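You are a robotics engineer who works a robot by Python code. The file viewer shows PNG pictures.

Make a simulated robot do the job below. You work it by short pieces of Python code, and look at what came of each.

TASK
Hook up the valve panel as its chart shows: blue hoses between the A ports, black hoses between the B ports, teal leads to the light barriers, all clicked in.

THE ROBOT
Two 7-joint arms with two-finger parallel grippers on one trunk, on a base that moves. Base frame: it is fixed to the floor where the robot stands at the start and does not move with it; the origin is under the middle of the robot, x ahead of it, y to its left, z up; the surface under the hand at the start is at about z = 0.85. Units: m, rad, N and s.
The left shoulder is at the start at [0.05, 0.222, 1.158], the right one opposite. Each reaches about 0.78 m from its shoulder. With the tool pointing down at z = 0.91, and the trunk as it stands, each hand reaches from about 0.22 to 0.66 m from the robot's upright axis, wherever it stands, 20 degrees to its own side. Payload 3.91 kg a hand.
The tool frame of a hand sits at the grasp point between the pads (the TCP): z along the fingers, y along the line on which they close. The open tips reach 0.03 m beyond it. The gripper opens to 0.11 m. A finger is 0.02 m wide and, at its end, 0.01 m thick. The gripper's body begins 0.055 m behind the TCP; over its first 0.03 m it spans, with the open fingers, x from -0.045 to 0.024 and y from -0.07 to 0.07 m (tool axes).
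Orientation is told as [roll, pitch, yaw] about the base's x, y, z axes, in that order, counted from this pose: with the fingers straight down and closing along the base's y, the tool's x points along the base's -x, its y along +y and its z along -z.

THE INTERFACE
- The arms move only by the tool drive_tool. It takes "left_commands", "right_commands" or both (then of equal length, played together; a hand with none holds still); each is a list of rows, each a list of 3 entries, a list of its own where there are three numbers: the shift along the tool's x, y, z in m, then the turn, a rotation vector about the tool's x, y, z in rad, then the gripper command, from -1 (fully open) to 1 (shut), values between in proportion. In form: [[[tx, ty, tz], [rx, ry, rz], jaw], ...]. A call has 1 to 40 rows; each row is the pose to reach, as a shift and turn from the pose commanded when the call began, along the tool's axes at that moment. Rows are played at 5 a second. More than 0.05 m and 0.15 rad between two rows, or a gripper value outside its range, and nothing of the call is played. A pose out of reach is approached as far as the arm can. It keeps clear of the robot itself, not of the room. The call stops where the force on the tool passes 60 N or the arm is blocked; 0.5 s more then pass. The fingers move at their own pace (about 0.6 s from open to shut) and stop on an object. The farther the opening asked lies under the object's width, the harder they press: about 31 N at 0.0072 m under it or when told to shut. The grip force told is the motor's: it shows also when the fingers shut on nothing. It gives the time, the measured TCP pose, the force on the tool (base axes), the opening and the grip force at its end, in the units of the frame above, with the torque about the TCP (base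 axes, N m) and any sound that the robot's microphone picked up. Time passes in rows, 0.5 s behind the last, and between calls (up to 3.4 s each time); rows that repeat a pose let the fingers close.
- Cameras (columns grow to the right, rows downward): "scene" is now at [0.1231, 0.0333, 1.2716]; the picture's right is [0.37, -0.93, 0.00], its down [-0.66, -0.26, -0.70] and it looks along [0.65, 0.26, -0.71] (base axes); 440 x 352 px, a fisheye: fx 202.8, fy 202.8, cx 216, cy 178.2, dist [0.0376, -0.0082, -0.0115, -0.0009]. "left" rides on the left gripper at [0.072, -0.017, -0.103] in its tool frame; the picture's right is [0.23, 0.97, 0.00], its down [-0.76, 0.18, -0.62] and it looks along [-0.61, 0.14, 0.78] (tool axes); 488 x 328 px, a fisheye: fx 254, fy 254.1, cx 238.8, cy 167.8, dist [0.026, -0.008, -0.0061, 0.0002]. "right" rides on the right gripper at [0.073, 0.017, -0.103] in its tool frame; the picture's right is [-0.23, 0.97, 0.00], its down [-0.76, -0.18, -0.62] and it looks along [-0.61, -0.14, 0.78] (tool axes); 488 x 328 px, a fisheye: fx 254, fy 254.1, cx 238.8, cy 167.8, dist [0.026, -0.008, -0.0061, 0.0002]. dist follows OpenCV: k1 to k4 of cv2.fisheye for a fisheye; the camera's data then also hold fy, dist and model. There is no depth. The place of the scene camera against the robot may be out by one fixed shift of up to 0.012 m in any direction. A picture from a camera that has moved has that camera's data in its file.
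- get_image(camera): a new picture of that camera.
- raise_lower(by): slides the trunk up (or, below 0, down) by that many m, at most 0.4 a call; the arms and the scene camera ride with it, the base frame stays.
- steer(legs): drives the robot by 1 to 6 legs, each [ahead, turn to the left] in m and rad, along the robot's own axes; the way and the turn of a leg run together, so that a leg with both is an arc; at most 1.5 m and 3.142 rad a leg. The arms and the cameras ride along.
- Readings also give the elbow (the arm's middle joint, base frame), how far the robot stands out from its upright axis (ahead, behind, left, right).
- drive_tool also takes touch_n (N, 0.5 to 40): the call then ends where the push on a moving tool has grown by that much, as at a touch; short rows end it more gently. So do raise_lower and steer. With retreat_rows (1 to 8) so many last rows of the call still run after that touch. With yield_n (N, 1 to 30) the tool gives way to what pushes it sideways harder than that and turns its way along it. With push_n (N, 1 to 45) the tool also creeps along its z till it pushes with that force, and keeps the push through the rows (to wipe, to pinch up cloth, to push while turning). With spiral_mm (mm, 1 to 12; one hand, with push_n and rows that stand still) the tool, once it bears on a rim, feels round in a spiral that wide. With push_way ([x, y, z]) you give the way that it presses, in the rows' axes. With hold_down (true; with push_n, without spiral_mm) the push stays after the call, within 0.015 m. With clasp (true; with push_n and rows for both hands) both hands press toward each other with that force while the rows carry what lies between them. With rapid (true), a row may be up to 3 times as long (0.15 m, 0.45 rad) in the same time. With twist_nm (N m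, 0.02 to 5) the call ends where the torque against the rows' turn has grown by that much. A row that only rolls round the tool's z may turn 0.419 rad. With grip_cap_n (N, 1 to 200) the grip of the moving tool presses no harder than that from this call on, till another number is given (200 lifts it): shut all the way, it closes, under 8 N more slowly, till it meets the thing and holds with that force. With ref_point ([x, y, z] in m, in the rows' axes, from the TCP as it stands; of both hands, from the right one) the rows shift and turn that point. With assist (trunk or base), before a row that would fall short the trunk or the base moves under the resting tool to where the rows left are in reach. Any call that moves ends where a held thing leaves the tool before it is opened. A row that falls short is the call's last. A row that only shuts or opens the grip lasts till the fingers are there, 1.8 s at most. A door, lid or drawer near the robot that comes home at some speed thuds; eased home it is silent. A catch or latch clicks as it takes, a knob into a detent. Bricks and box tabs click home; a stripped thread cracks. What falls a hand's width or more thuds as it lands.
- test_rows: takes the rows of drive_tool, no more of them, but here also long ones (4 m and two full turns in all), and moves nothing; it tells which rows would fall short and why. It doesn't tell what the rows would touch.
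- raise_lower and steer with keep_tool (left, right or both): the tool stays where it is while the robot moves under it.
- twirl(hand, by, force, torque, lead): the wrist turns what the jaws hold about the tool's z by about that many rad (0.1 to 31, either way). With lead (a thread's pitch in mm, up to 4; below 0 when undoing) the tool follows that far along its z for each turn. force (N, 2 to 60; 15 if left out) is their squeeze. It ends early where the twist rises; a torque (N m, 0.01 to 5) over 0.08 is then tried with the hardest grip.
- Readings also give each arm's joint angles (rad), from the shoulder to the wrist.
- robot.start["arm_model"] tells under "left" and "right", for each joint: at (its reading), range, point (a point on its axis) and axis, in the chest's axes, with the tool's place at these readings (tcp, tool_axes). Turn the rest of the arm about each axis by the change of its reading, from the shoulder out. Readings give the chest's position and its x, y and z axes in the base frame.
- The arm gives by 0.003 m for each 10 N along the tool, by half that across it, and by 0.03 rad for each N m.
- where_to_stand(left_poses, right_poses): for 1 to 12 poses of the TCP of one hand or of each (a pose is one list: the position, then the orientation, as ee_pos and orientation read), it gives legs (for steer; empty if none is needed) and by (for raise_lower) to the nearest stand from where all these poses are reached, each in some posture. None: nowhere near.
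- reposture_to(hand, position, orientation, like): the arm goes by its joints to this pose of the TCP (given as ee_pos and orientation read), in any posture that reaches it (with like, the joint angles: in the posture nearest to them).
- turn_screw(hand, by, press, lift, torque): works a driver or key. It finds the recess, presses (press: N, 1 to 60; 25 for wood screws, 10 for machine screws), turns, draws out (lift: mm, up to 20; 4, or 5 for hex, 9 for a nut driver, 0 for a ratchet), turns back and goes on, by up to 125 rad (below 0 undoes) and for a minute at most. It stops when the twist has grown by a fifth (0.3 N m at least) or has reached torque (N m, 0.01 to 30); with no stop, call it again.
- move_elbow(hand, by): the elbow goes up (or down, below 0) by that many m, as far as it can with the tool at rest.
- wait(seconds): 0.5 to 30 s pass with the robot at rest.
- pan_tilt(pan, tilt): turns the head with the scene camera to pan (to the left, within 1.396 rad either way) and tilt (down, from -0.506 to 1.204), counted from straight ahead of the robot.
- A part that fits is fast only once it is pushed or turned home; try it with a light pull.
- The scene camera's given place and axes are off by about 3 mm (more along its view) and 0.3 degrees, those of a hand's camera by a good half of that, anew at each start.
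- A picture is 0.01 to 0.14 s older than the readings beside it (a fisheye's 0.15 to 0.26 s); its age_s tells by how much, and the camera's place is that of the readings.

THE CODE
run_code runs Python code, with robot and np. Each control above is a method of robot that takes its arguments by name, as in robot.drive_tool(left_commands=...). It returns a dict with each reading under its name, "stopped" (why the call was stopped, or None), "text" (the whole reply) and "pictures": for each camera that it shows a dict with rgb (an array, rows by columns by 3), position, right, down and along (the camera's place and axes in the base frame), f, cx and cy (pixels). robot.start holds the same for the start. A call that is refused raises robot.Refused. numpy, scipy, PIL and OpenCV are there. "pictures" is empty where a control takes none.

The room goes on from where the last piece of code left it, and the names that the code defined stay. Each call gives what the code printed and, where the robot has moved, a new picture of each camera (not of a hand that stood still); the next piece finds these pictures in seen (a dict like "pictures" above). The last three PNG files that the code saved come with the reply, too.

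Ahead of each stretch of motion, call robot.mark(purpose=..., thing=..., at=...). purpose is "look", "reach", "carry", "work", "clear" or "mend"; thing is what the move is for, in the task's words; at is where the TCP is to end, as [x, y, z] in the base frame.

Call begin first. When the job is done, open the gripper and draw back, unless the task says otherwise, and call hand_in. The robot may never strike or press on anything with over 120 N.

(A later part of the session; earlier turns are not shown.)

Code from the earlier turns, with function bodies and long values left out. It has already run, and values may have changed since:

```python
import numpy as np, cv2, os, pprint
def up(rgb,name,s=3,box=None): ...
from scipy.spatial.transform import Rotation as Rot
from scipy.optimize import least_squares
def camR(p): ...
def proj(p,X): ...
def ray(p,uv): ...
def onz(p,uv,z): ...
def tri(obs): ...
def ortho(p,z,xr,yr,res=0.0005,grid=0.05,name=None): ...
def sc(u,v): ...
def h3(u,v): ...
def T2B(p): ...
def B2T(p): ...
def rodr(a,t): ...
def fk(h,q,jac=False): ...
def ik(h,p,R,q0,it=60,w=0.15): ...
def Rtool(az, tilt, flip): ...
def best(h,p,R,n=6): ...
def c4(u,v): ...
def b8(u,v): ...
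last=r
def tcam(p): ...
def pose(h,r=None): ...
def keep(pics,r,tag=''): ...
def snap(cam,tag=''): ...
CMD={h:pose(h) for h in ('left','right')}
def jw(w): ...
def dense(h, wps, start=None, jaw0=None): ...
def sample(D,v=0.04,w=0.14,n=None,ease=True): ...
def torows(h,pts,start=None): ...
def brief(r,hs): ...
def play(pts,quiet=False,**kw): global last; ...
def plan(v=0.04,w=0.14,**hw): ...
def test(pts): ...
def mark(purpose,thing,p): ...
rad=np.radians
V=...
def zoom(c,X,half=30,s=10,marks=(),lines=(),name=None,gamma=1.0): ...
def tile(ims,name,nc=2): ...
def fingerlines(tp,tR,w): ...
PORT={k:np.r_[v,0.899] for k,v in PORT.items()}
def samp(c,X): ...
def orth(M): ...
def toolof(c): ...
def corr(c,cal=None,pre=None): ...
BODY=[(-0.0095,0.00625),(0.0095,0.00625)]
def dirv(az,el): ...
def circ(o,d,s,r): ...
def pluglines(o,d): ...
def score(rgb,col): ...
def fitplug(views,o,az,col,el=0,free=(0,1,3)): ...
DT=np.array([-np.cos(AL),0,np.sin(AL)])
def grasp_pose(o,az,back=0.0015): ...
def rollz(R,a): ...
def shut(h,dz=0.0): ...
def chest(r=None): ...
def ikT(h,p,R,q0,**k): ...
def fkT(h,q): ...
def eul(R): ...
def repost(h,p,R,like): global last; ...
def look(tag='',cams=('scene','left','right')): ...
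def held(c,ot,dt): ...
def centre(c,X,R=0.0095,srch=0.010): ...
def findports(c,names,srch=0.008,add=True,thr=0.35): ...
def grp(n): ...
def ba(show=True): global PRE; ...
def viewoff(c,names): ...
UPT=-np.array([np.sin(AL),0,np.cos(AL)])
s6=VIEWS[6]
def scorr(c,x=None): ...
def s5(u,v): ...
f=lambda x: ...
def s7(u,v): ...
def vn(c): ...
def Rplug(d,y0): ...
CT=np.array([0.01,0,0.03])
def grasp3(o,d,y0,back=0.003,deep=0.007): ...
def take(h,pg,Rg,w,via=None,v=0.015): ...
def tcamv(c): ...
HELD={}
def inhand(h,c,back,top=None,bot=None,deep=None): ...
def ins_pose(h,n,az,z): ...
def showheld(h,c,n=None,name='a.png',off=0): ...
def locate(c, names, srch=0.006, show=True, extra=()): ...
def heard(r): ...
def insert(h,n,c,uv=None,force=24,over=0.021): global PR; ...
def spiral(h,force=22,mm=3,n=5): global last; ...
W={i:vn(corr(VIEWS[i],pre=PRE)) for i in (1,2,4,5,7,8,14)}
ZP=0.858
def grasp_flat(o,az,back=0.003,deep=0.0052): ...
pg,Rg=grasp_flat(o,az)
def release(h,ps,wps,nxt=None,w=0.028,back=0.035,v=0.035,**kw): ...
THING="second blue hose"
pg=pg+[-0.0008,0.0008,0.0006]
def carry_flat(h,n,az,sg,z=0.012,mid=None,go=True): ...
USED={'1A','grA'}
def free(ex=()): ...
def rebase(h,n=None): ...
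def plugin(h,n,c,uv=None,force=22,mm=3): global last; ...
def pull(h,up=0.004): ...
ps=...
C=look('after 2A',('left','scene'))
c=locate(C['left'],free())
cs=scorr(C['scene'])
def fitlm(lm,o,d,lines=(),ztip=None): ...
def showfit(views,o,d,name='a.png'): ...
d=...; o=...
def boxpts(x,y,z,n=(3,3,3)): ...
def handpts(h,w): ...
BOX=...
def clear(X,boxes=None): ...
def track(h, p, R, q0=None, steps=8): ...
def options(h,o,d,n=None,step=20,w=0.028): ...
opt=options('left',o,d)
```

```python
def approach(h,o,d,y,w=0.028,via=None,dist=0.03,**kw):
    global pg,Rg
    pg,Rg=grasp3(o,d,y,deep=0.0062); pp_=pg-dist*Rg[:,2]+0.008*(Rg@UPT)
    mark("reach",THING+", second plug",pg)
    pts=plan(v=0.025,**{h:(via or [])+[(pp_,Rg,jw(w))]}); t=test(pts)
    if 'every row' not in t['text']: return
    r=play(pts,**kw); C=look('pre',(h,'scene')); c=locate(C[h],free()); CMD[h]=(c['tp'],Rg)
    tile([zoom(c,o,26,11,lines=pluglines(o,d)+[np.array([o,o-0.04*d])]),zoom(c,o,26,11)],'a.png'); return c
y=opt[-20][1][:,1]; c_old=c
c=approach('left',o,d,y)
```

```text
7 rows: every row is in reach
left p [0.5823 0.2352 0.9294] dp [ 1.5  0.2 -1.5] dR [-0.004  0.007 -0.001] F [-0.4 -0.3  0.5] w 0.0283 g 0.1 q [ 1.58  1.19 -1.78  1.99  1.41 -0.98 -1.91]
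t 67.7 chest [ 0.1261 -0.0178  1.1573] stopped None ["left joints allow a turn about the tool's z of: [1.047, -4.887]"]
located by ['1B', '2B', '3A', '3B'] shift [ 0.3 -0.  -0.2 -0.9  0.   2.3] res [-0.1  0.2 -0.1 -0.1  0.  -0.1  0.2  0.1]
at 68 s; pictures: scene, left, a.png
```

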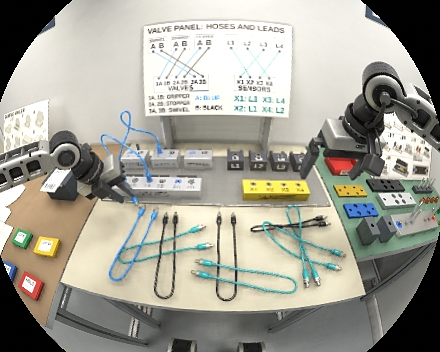

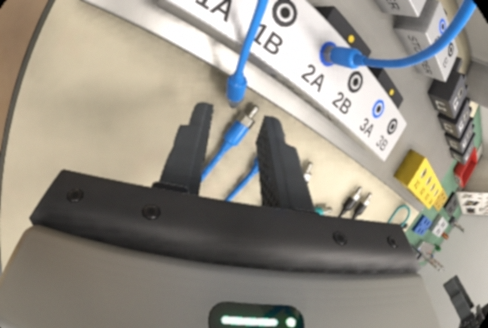

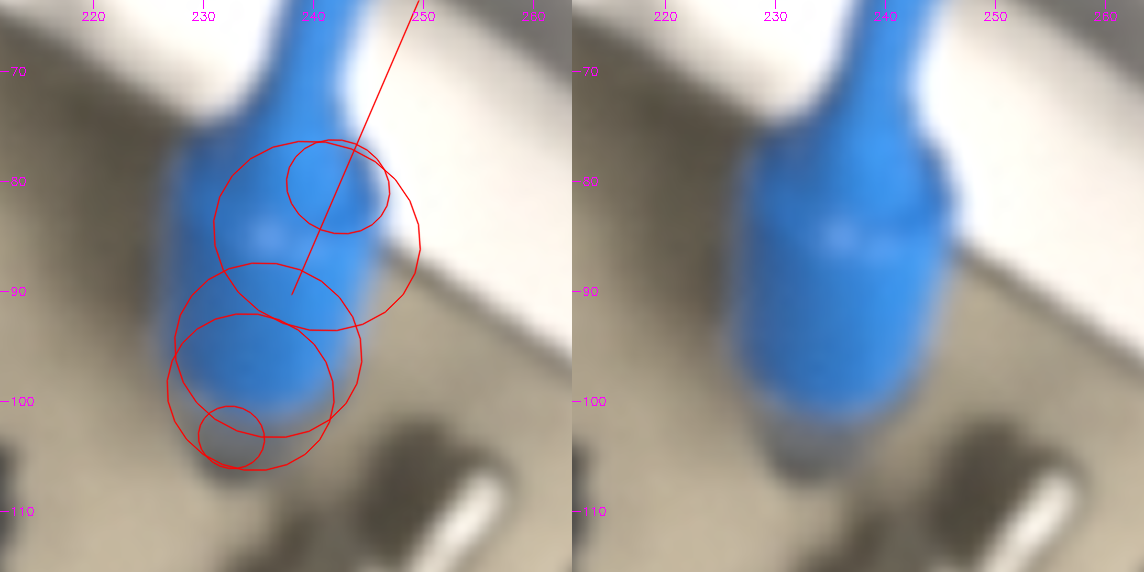

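```python
o,d=fitlm([(c_old,0.027,(200.5,112),1.5),(c_old,-0.0095,(187,87.3),1.5),(cs,0.0,(133.7,199.3),1),(c,0.027,(232.5,104.8),0.7),(c,-0.0095,(236.8,80.3),0.7),(c,0.0095,(234.3,94.2),0.7)],o,d,ztip=0.8535)
showfit([c_old,c,cs],o,d,'b.png')
pg,Rg=grasp3(o,d,y,deep=0.0062); print(clear(handpts('left',0.028)@Rg.T+pg))
r=take('left',pg,Rg,0.028)
c=corr(snap('left','held')); inhand('left',c,0.003,deep=0.0062); showheld('left',c)
```

```text
o [0.6109 0.2248 0.8724] d [-0.463 -0.532 -0.708] tip [0.5984 0.2104 0.8532] res [ 0.3  0.8 -1.1 -0.3 -0.   0.4 -0.1 -0.1  0.2  0.1  0.2 -0.1 -0.2] sd [0.0003 0.0006 0.0011 0.0223 0.0201]
0.0038356041806755226
left p [0.6005 0.2324 0.8967] dp [-0.5 -0.2 -0.6] dR [-0.004  0.001 -0.007] F [-0.5  0.5  0.2] w 0.0125 g 31.2 q [ 1.49  1.12 -1.76  1.79  1.6  -0.91 -2.08]
t 70.0 chest [ 0.1262 -0.0178  1.1573] stopped None ["left joints allow a turn about the tool's z of: [0.873, -5.061]"]
deep 0.0062 tilt 0.000 extent [104.1719 133.8496]
at 70 s; pictures: scene, left, b.png, a.png
```

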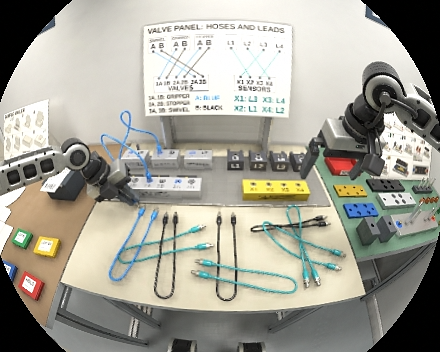

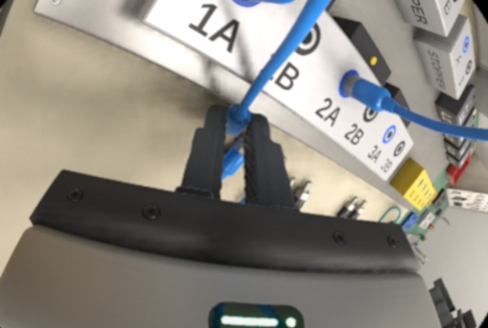

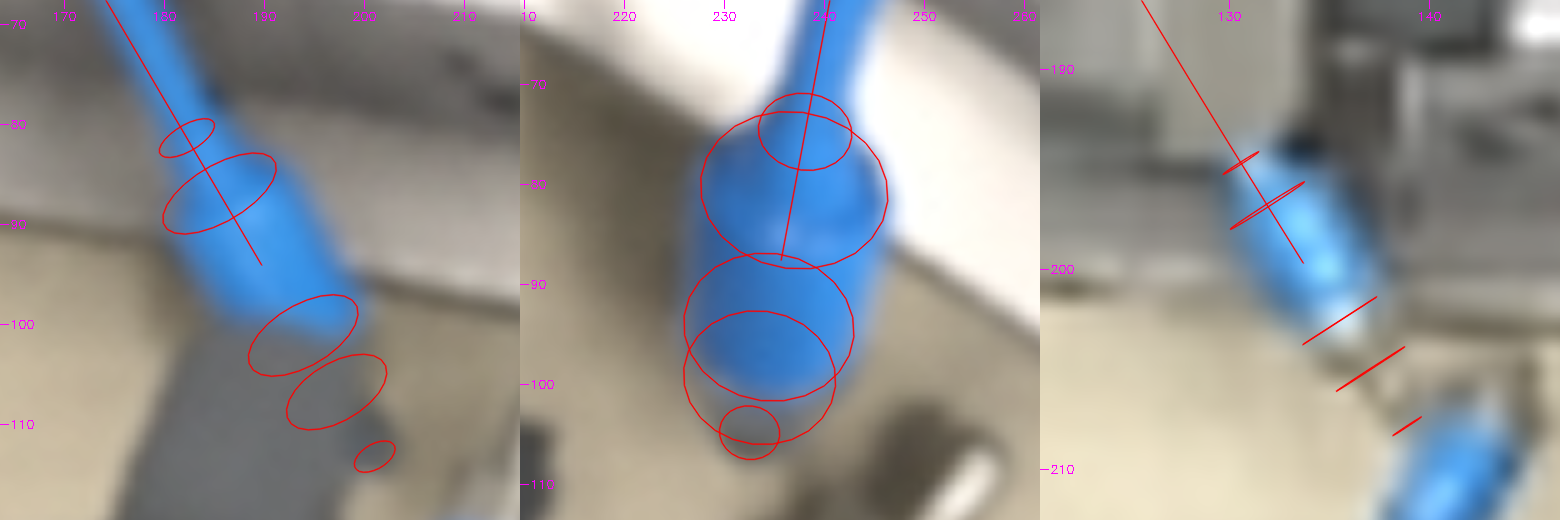

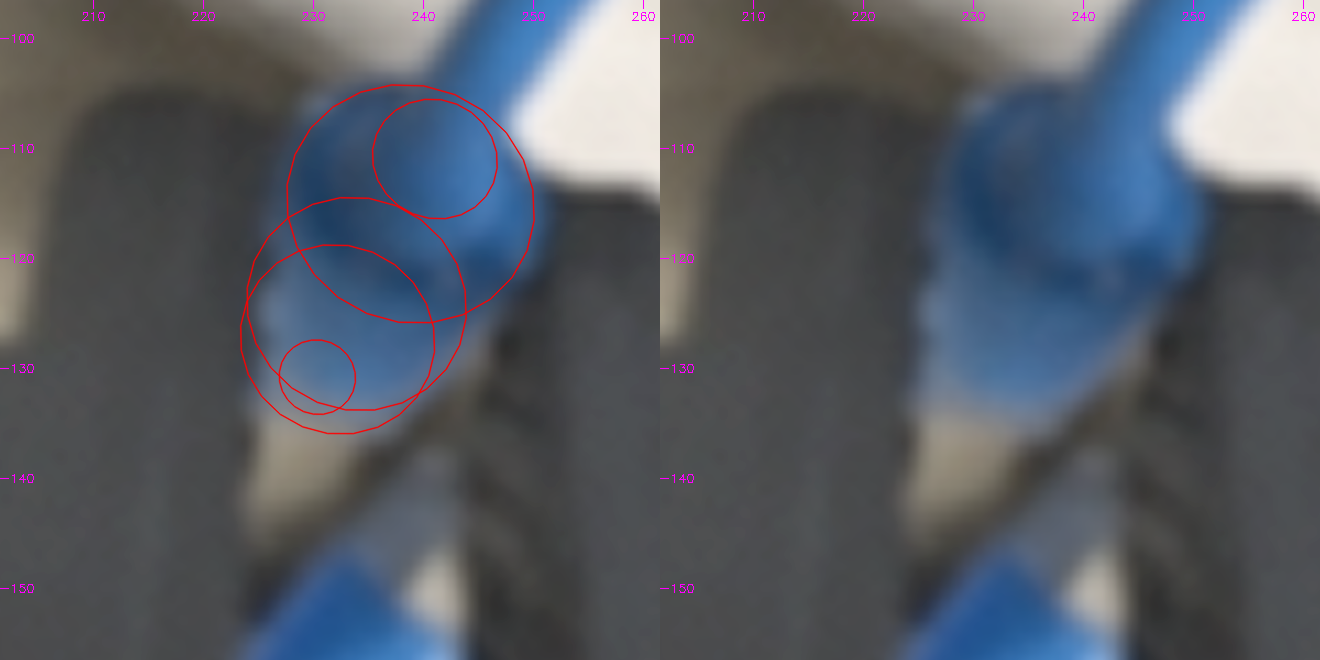

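```python
def slerp(A,B,t): return A@Rot.from_rotvec(t*Rot.from_matrix(A.T@B).as_rotvec()).as_matrix()
def pre_look(h,n,box=((170,160),75)):
    C=look('pre '+n,(h,'scene')); c=locate(C[h],free([n])); showheld(h,c,n); return c
inhand('left',c,0.003,103.4,133.4)
pi_,Ri=ins_pose('left','stA',0,0.012); p,R=CMD['left']
pts=plan(v=0.035,left=[(p+[-0.008,0,0.045],slerp(R,Ri,0.1),1),(np.array([0.60,0.125,0.985]),slerp(R,Ri,0.8),1),(np.array([0.70,0.08,0.99]),Ri,1),(pi_+[-0.012,0,0.012],Ri,1),(pi_,Ri,1)]); t=test(pts)
assert 'every row' in t['text']
mark("carry",THING+" to STOPPER A",pi_); r=play(pts); c=pre_look('left','stA')
```

```text
deep 0.0058 tilt -0.010 extent [103.4163 133.3827]
13 rows: every row is in reach
left p [0.7779 0.0795 0.9562] dp [ 1.3  0.7 -1.9] dR [-0.006  0.006 -0.001] F [-1.1 -0.  -0.8] w 0.0124 g 31.3 q [ 1.57  0.39 -1.79  1.34  0.85 -0.98 -1.87]
t 73.1 chest [ 0.1261 -0.0178  1.1574] stopped None ["left joints allow a turn about the tool's z of: [1.396, -5.934]"]
located by ['swB', 'X3', 'X4', 'L1', 'L2', 'L3'] shift [ 0.9 -1.3 -0.2 -1.4 -0.3 -0.1] res [ 0.1 -0.1 -0.1  0.1 -0.   0.  -0.   0.4  0.1 -0.1 -0.  -0.4]
at 74 s; pictures: scene, left, a.png
```

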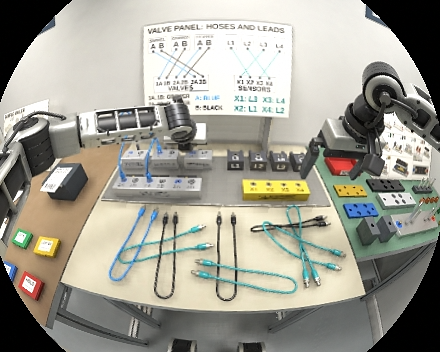

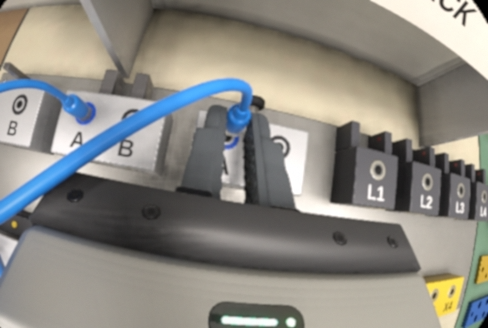

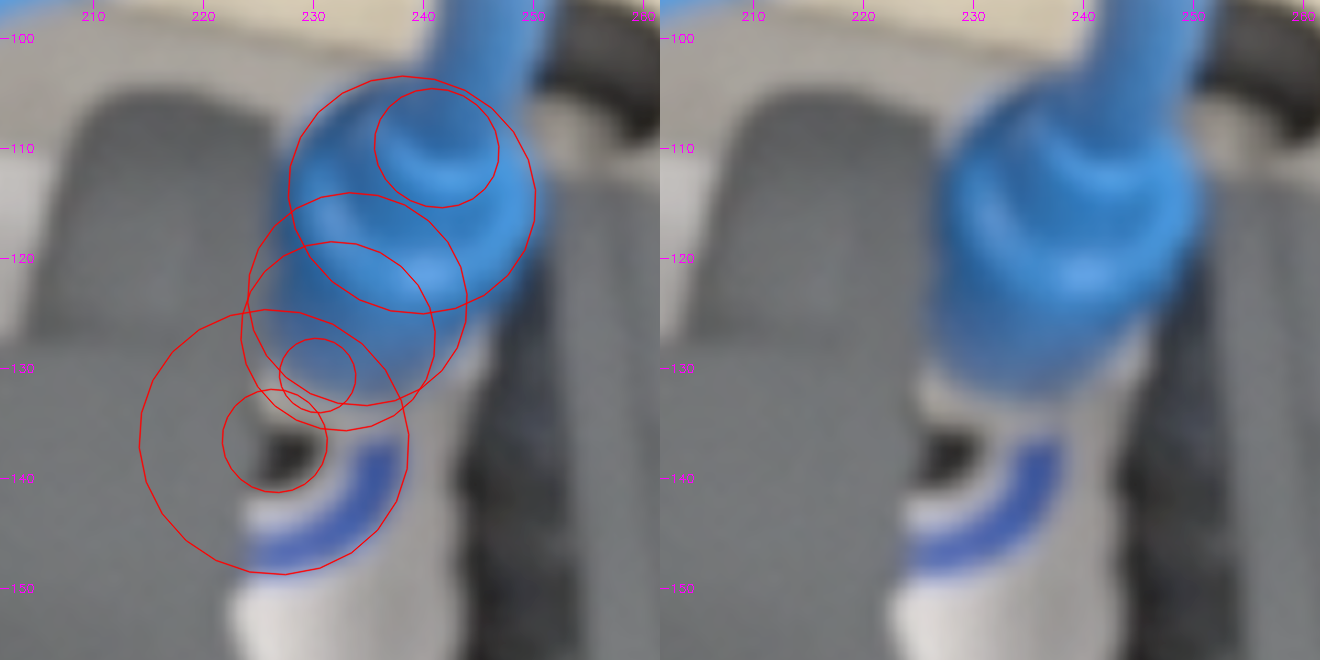

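```python
inhand('left',c,0.003,103.2,133.1)
r,c2=plugin('left','stA',c)
if heard(r): Fz,ps=pull('left')
zoom(scorr(snap('scene')),(150,140),65,7,name='b.png');
```

```text
deep 0.0056 tilt -0.006 extent [103.2096 133.0898]
correction [ -2.1   0.7 -11.3] turn [ 0.009 -0.     0.   ]
left p [0.7722 0.0801 0.9337] dp [ -4.2   1.6 -14.5] dR [ 0.011 -0.081  0.014] F [-3.9  0.5  3. ] w 0.0124 g 30.7 q [ 1.54  0.39 -1.85  1.38  0.68 -0.96 -1.7 ]
t 79.7 chest [ 0.126  -0.0164  1.1541] stopped stopped in row 5 (left hand): it sank and bears again, or is held from two sides; the commanded pose is now the measured one ["left joints allow a turn about the tool's z of: [1.745, -5.934]", 'the left tool went since the first touch: [-0.0017, -0.0009, -0.0081]', 'heard: snap', 'stopped in row 5 (left hand): it sank and bears again, or is held from two sides; the commanded pose is now the measured one']
tip rel. port [ 0.8  0.4 -9.7]
pull [-3.4  0.5 -1.5] []
at 81 s; pictures: scene, left, b.png
```

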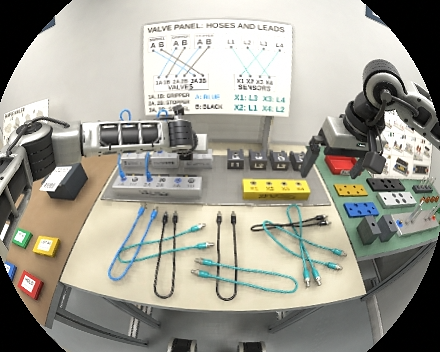

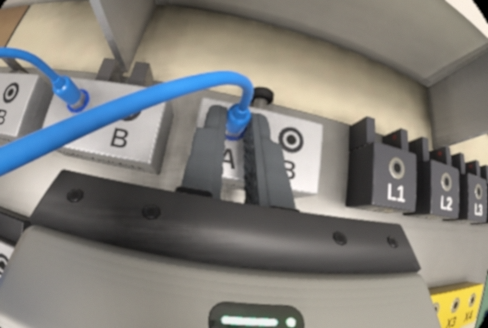

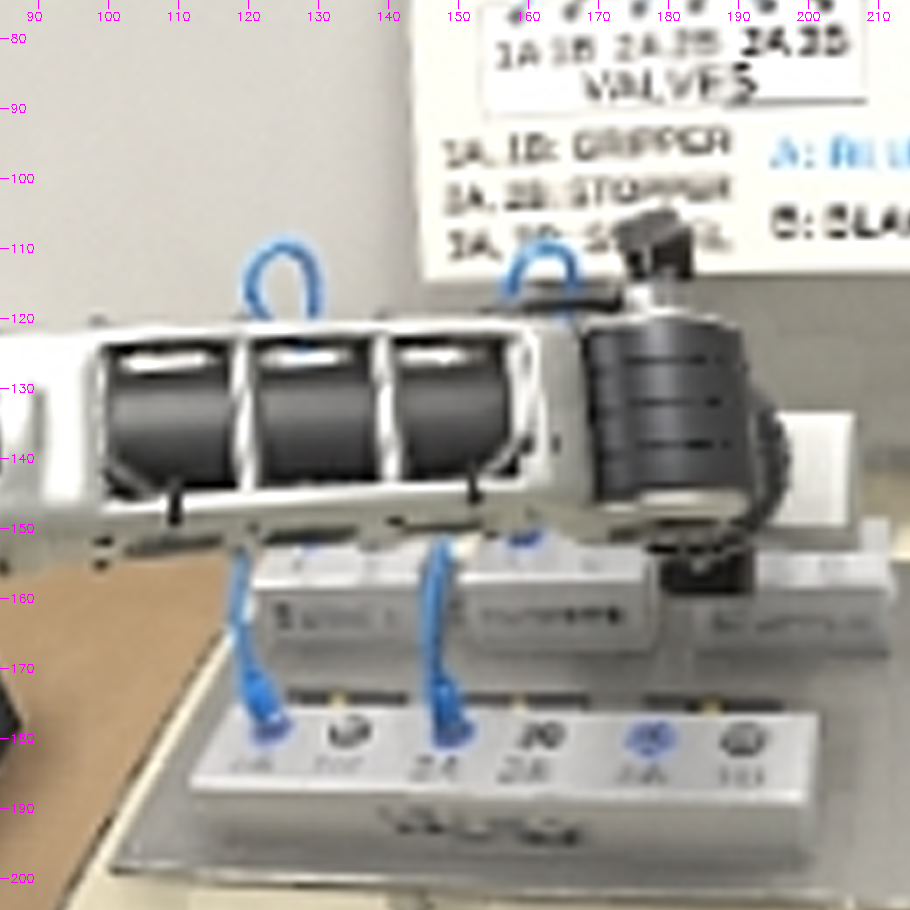

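```python
p,R=CMD['left']; r=play({'left':[(p+[-0.0005,0,0.0025],R,1)]*3},quiet=True); print(B2T(r['left_mean force']),heard(r)); ps=p+[-0.001,0,-0.001]
def pull(h,N=4.5):
    p,R=CMD[h]; F0=B2T(last[h+'_contact_force']); k=1100. if p[0]>0.72 else 1700.; z0=np.clip(F0[2],0,4)/k; up=z0+N/k
    r=play({h:[(p+[0,0,up/2],R,1)]+[(p+[0,0,up],R,1)]*3},quiet=True); F=B2T(r[h+'_mean force']); print('pull',F.round(1),heard(r)); return F[2],p+[0,0,z0]
tile([ortho(W[i],0.858,(0.37,0.57),(0.0,0.25),0.0004,0) for i in (1,2,4)]+[ortho(scorr(s6),0.858,(0.37,0.57),(0.0,0.25),0.0004,0)],'a.png')
tile([ortho(W[i],0.865,(0.38,0.63),(-0.34,-0.08),0.0004,0) for i in (1,4,8)]+[ortho(scorr(s6),0.865,(0.38,0.63),(-0.34,-0.08),0.0004,0)],'b.png')
```

```text
[-2.2448 -0.2628 -8.52  ] []
at 81 s; pictures: scene, a.png, b.png
```

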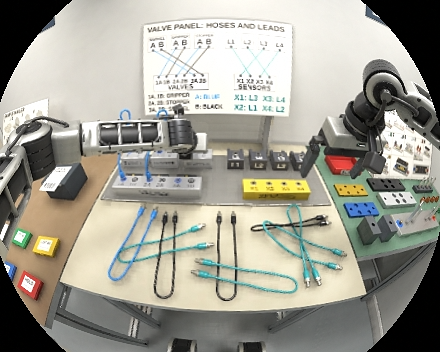

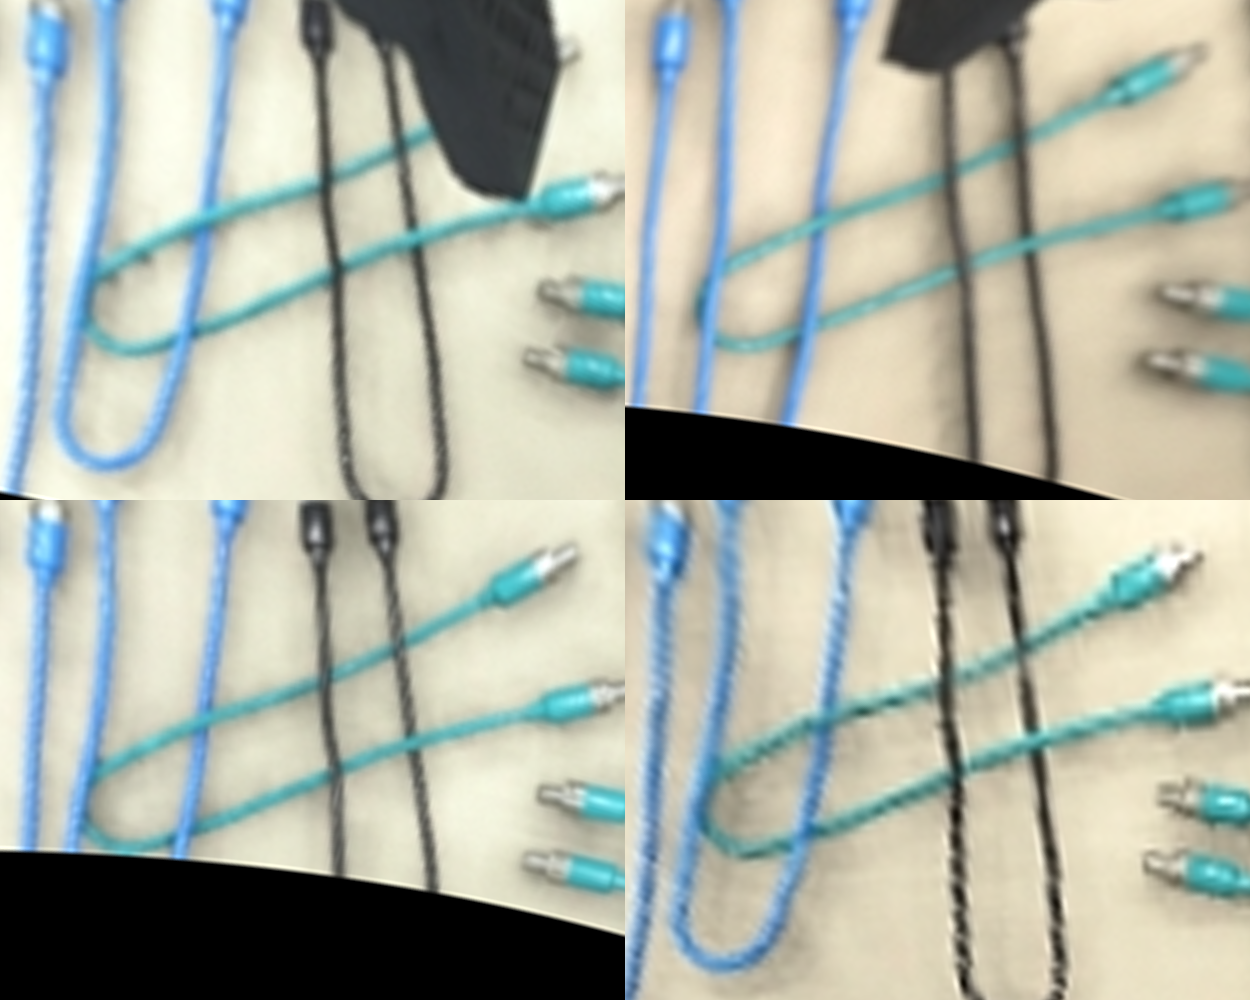

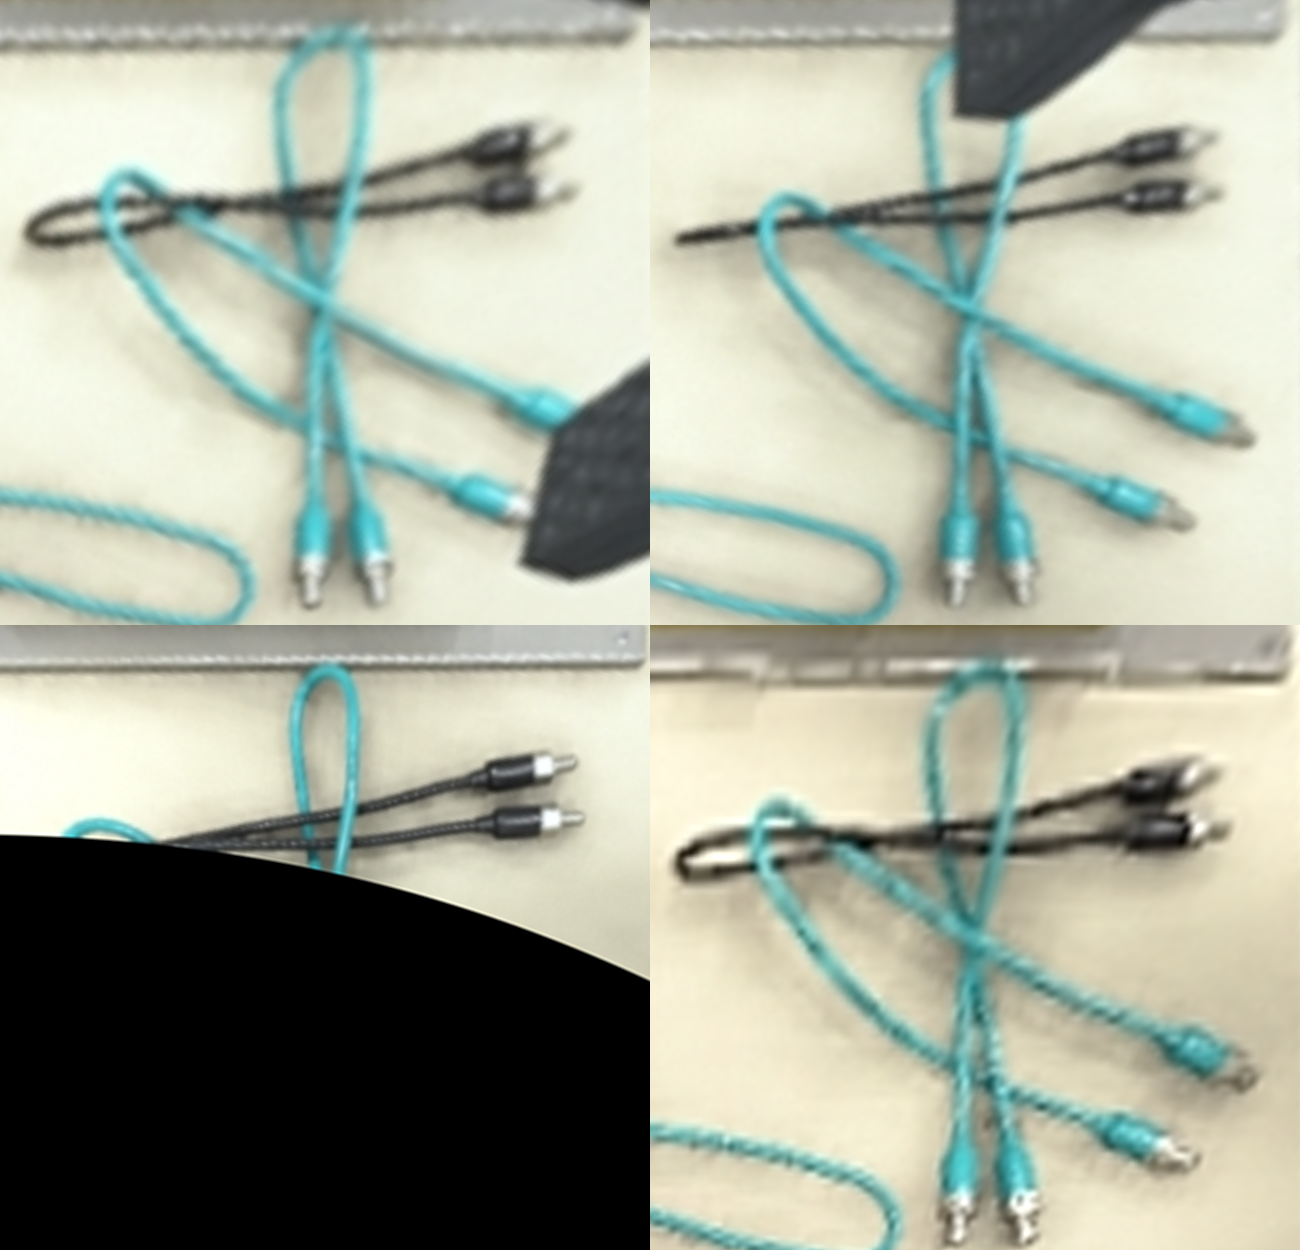

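```python
USED.add('stA')
def toflat(h,o,az,w,mid,sg,pre=0.016):
    # way from an upright (plug-in) hand to just above a lying plug
    global pg,Rg
    pg,Rg=grasp_flat(o,az); R=CMD[h][1]
    rv=Rot.from_matrix(R.T@Rg).as_rotvec(); a=np.linalg.norm(rv)
    if sg and rv[2]*sg<0: rv=rv/a*(a-2*np.pi)
    Rk=lambda t:R@Rot.from_rotvec(rv*t).as_matrix()
    return [(np.array(p),Rk(t),jw(w)) for p,t in mid]+[(pg+[0,0,0.085],Rk(0.62),jw(w)),(pg+[0,0,0.045],Rk(0.95),jw(w)),(pg+[0,0,pre],Rg,jw(w))]
o=np.array([0.5575,0.1235,ZP]); az=0.03
wps=toflat('left',o,az,0.019,[((0.68,0.08,0.99),0.0),((0.59,0.10,0.985),0.2)],-1); R=CMD['left'][1]
t=test(plan(left=[(ps-0.035*R[:,2],R,jw(0.028))]+wps+[(pg,Rg,jw(0.019))])); assert 'every row' in t['text']
r=release('left',ps,wps,("first black hose, first plug",pg)); THING="first black hose"
C=look('pre k1',('left','scene')); c=C['left']; print(c['tp']-CMD['left'][0])
tile([zoom(c,o,40,8,lines=pluglines(o,dirv(az,0))+fingerlines(c['tp']-[0,0,0.016],c['tR'],0.019),gamma=0.7),zoom(scorr(C['scene']),(160,150),64,5)],'a.png')
```

```text
28 rows: left hand would fall short: row 27, 28 (row 27: joint 3, 7 at its end (1 is at the shoulder); short by 0.003 m and 0.873 rad; another posture of the arm reaches the last pose; with assist the robot looks for a place from which the rows are in reach)
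Traceback (most recent call last):
  File "code48", line 13, in <module>
    t=test(plan(left=[(ps-0.035*R[:,2],R,jw(0.028))]+wps+[(pg,Rg,jw(0.019))])); assert 'every row' in t['text']
                                                                                       ^^^^^^^^^^^^^^^^^^^^^^^^
AssertionError
at 81 s; pictures: scene
```

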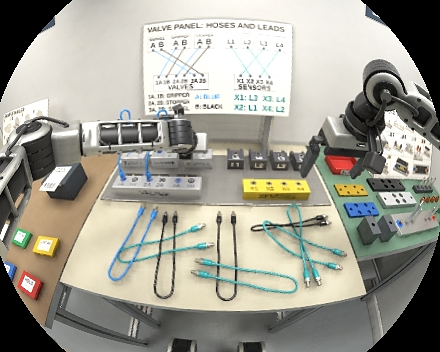

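```python
def trace(h,pts,every=3,w=0.02):
    q=np.array(last[h+'_joint angles'])
    for i,(p,R,j) in enumerate(pts):
        q,e,m=ikT(h,p,R,q,it=12,w=w)
        if i%every==0 or i==len(pts)-1: print(i+1,p.round(3),q.round(2),'%.3f'%e,'elbow',fkT(h,q)[2][3].round(2))
pts=plan(left=[(ps-0.035*R[:,2],R,jw(0.028))]+wps+[(pg,Rg,jw(0.019))]); trace('left',pts['left'])
test({'left':pts['left'][:26]})
test(plan(w=0.11,left=[(ps-0.035*R[:,2],R,jw(0.028))]+wps+[(pg,Rg,jw(0.019))]))
test(plan(left=[(ps-0.035*R[:,2],R,jw(0.028))]+wps))
```

```text
1 [0.754 0.078 0.955] [ 1.58  0.44 -1.84  1.51  0.69 -1.04 -1.68] 0.000 elbow [0.46 0.31 1.15]
4 [0.659 0.082 0.99 ] [ 1.64  0.59 -1.79  1.96  0.66 -1.32 -1.43] 0.000 elbow [0.44 0.35 1.17]
7 [0.599 0.097 0.986] [ 1.54  0.69 -1.71  2.2   0.59 -1.51 -0.98] 0.000 elbow [0.42 0.37 1.14]
10 [0.573 0.107 0.982] [ 1.44  0.73 -1.63  2.3   0.54 -1.61 -0.6 ] 0.000 elbow [0.42 0.38 1.12]
13 [0.553 0.116 0.977] [ 1.34  0.76 -1.55  2.37  0.51 -1.68 -0.23] 0.000 elbow [0.4  0.39 1.1 ]
16 [0.542 0.122 0.97 ] [ 1.23  0.78 -1.47  2.4   0.47 -1.72  0.13] 0.000 elbow [0.39 0.4  1.08]
19 [0.54  0.123 0.962] [ 1.12  0.78 -1.38  2.4   0.44 -1.73  0.48] 0.000 elbow [0.39 0.4  1.06]
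22 [0.54  0.123 0.951] [ 1.01  0.78 -1.3   2.39  0.39 -1.72  0.82] 0.000 elbow [0.38 0.4  1.04]
25 [0.54  0.123 0.93 ] [ 0.87  0.78 -1.23  2.37  0.31 -1.67  1.16] 0.000 elbow [0.36 0.4  1.01]
28 [0.54  0.123 0.881] [ 0.73  0.78 -1.25  2.29  0.16 -1.55  1.37] 0.000 elbow [0.34 0.4  0.99]
26 rows: every row is in reach
34 rows: left hand would fall short: row 33, 34 (row 33: joint 3, 7 at its end (1 is at the shoulder); short by 0.003 m and 0.873 rad; another posture of the arm reaches the last pose; with assist the robot looks for a place from which the rows are in reach)
27 rows: left hand would fall short: row 27 (row 27: joint 3, 7 at its end (1 is at the shoulder); short by 0.002 m and 0.873 rad; another posture of the arm reaches the last pose; with assist the robot looks for a place from which the rows are in reach)
at 81 s; pictures: scene
```

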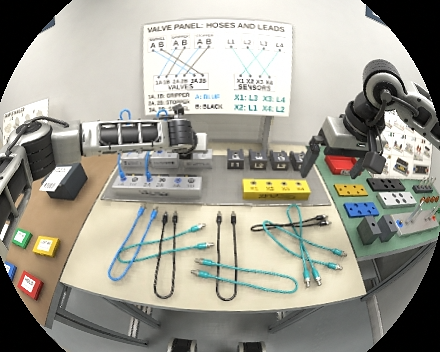

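```python
def torows(h,pts,start=None):
    p0,R0_=start or CMD[h]; out=[]; prev=np.zeros(3)
    for p,R,j in pts:
        rv=Rot.from_matrix(R0_.T@R).as_rotvec(); a=np.linalg.norm(rv)
        if a>1e-6:
            alt=rv/a*(a-2*np.pi)
            if np.linalg.norm(alt-prev)<np.linalg.norm(rv-prev): rv=alt
        prev=rv; out.append([list(map(float,R0_.T@(p-p0))),list(map(float,rv)),float(np.clip(j,-1,1))])
    return out
t=test(plan(left=[(ps-0.035*R[:,2],R,jw(0.028))]+wps+[(pg,Rg,jw(0.019))])); assert 'every row' in t['text']
r=release('left',ps,wps,("first black hose, first plug",pg)); THING="first black hose"
C=look('pre k1',('left','scene')); c=C['left']; print(c['tp']-CMD['left'][0])
tile([zoom(c,o,40,8,lines=pluglines(o,dirv(az,0))+fingerlines(c['tp']-[0,0,0.016],c['tR'],0.019),gamma=0.7),zoom(scorr(C['scene']),(160,150),64,5)],'a.png')
```

```text
28 rows: every row is in reach
released, F [-0.1  0.7  0. ] []
left p [0.5427 0.1248 0.8968] dp [ 2.3  1.8 -0.3] dR [-0.001  0.001 -0.002] F [-0.  -0.1  0.9] w 0.0193 g 0.1 q [ 0.73  0.78 -1.19  2.31  0.2  -1.58  1.33]
t 88.6 chest [ 0.1257 -0.0161  1.1528] stopped None ["left joints allow a turn about the tool's z of: [5.411, -2.618]"]
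[ 0.0033  0.0017 -0.0001]
at 89 s; pictures: scene, left, a.png
```

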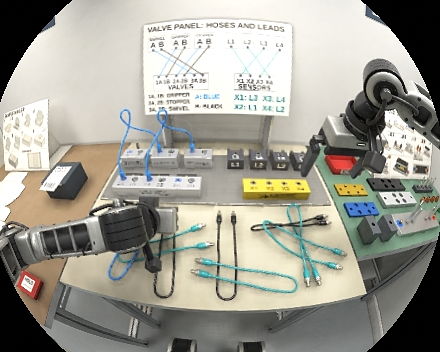

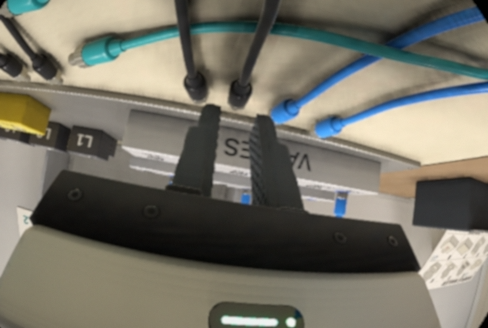

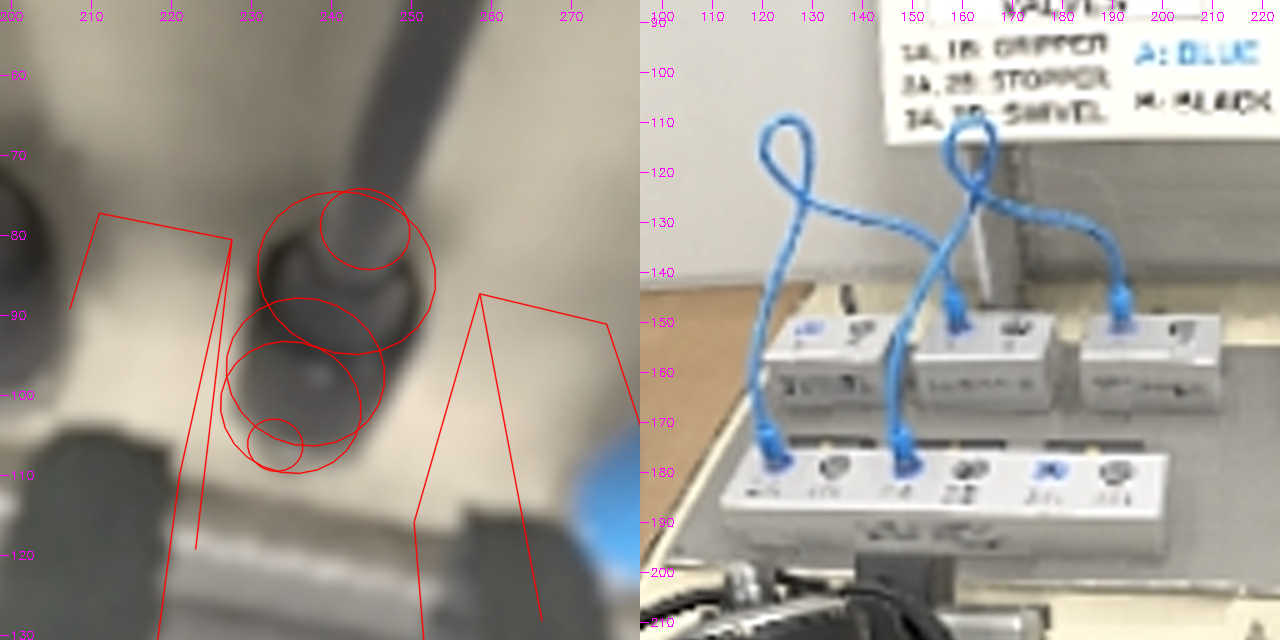

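```python
CMD['left']=(0.5*(c['tp']+pose('left')[0]),CMD['left'][1])
pg,Rg=grasp_flat(np.array([0.5577,0.1240,0.8583]),0.04)
r=take('left',pg,Rg,0.018,via=pg+[0,0,0.011],v=0.008)
c=corr(snap('left','held')); inhand('left',c,0.003,deep=0.0055); showheld('left',c)
```

```text
left p [0.5375 0.1226 0.8797] dp [-3.  -0.7 -1.7] dR [ 0.    -0.001 -0.004] F [0.6 0.4 0.3] w 0.0126 g 31.0 q [ 0.69  0.77 -1.22  2.29  0.14 -1.57  1.35]
t 90.6 chest [ 0.1256 -0.0161  1.1528] stopped None ["left joints allow a turn about the tool's z of: [5.411, -2.618]"]
deep 0.0055 tilt 0.000 extent [103.0165 132.7636]
at 91 s; pictures: scene, left, a.png
```

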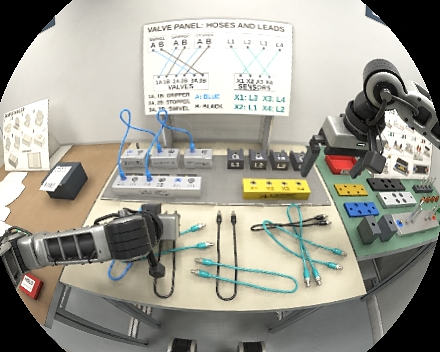

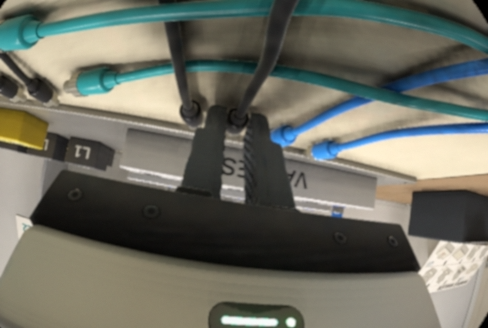

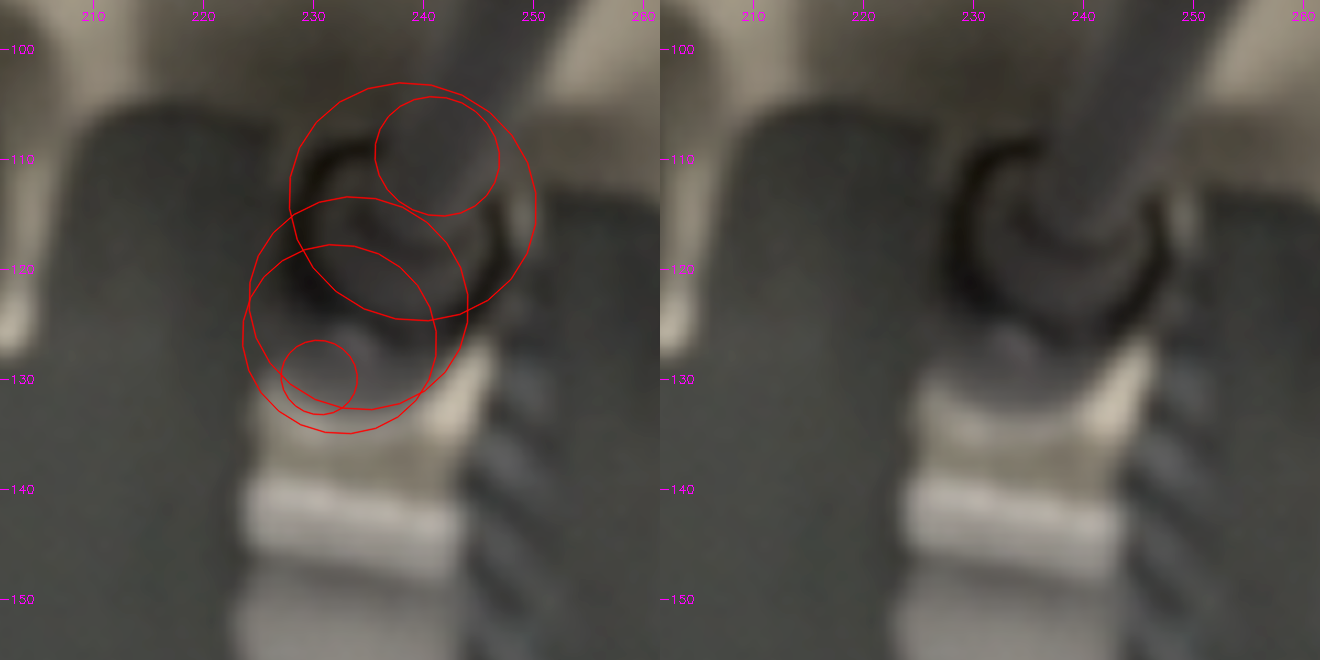

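```python
inhand('left',c,0.0045,106.3,133.5)
r=carry_flat('left','1B',0,1,z=0.013,mid=np.array([0.55,0.17,0.965]))
c=pre_look('left','1B'); zoom(scorr(V['scene']),(150,210),85,5,name='b.png');
```

```text
deep 0.0067 tilt 0.075 extent [106.1936 133.6145]
25 rows: every row is in reach
left p [0.643  0.2335 0.9539] dp [-3.4 -1.1 -1.8] dR [-0.001  0.004 -0.003] F [-0.6  0.1 -1. ] w 0.0127 g 31.2 q [ 1.44  1.08 -1.61  2.01  0.81 -1.09 -2.  ]
t 96.1 chest [ 0.1255 -0.0172  1.1557] stopped None ["left joints allow a turn about the tool's z of: [1.396, -6.283]"]
located by ['2B', '3A', '3B', 'grB', 'stB', 'X1', 'L1'] shift [-0.8  1.2  0.6 -2.3 -0.6  4.5] res [-0.4  0.1 -0.   0.1  0.2  0.2  0.1  0.   0.  -0.   0.1 -0.3  0.  -0.2]
at 96 s; pictures: scene, left, a.png, b.png
```

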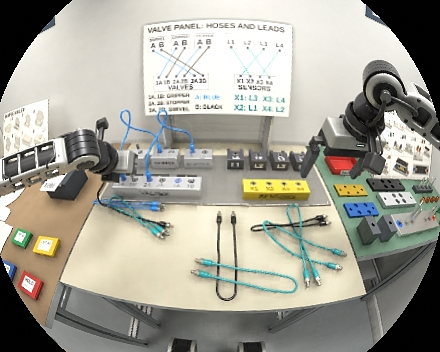

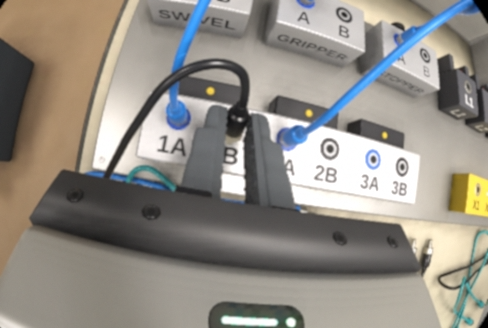

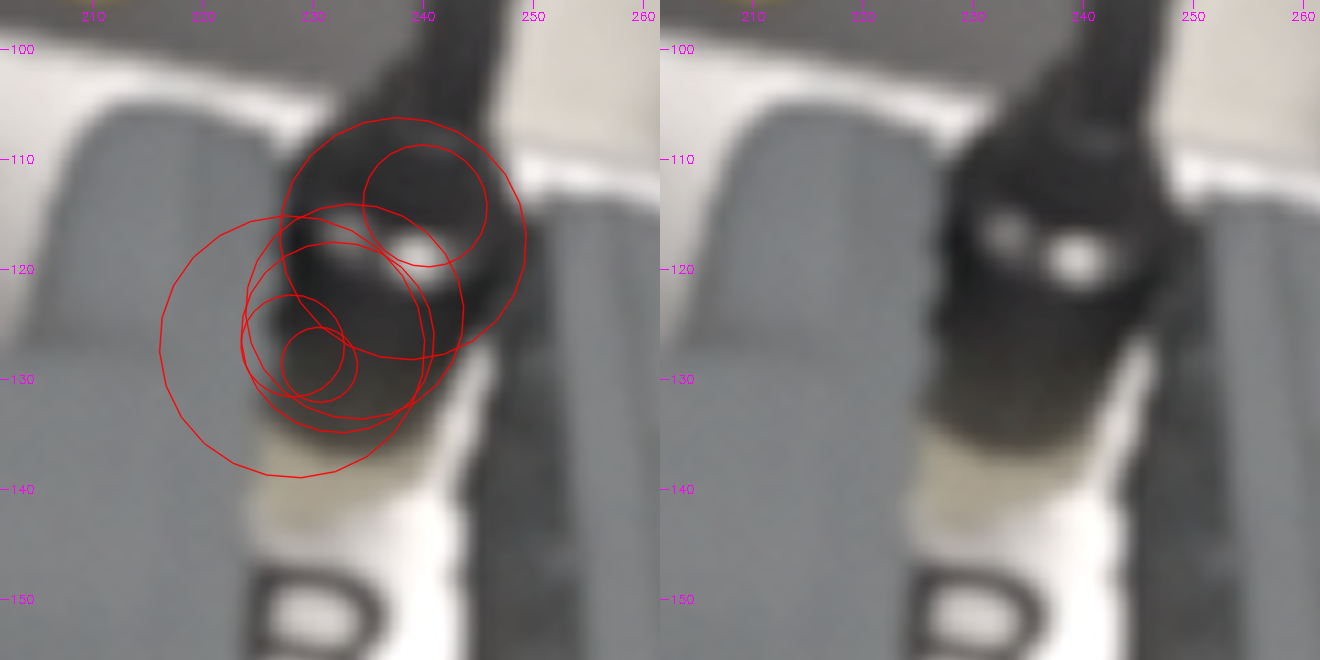

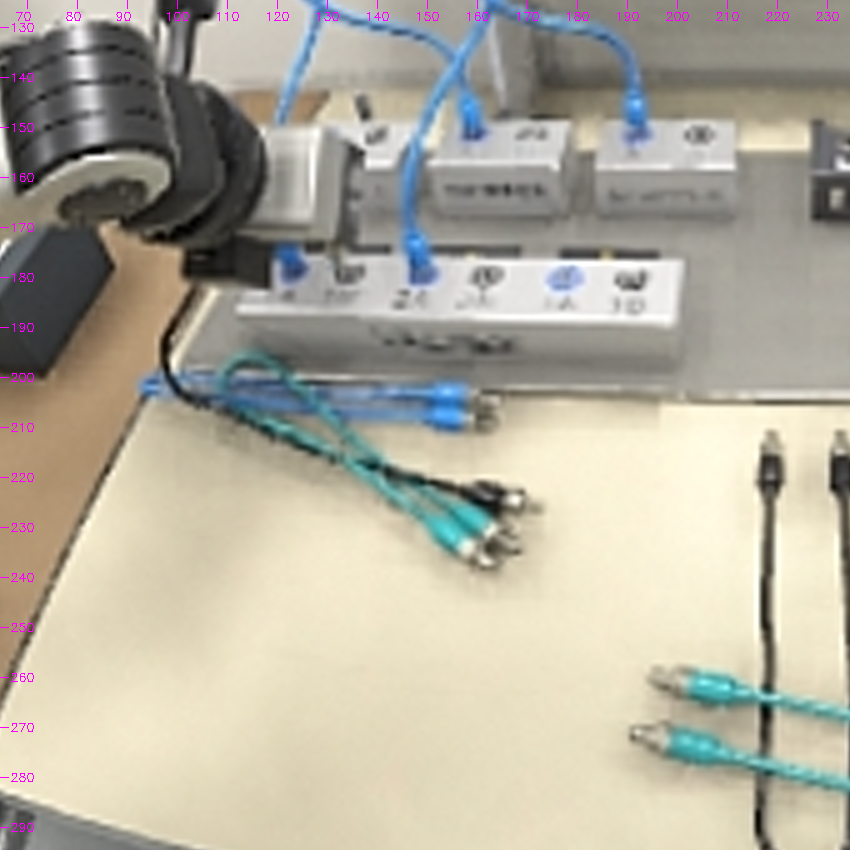

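```python
def inhand2(h,c,back,lm,bot=None):
    ct=tcamv(c)
    def mk(x):
        dd=Rot.from_rotvec([0,x[1],0]).as_matrix()@DT; return CT+x[0]*UPT+back*dd,dd
    def f(x):
        oo,dd=mk(x); e=[(proj(ct,oo+s*dd)[1]-row)/sg for s,row,sg in lm]
        if bot: e.append((proj(ct,circ(oo,dd,*BODY[1]))[:,1].max()-bot)/0.6)
        return np.array(e)
    s=least_squares(f,[0.006,0],x_scale=[0.001,0.05]); HELD[h]=mk(s.x); print('deep %.4f tilt %.3f'%tuple(s.x),'res',s.fun.round(1))
inhand2('left',c,0.0045,[(-0.0095,112.3,1.0),(0.027,141.0,0.6)],137.4)
showheld('left',c,'1B'); o,d=held(c,*HELD['left']); print(o+0.027*d-PORT['1B'],d)
cs=scorr(V['scene']); zoom(cs,PORT['1B']+[0,0,0.015],13,22,lines=pluglines(o,d)[3:4],name='b.png');
```

```text
deep 0.0053 tilt -0.259 res [-0.2 -0.1  0.2]
[-0.0123 -0.001   0.0138] [-0.3297 -0.0041 -0.9441]
at 96 s; pictures: a.png, b.png
```

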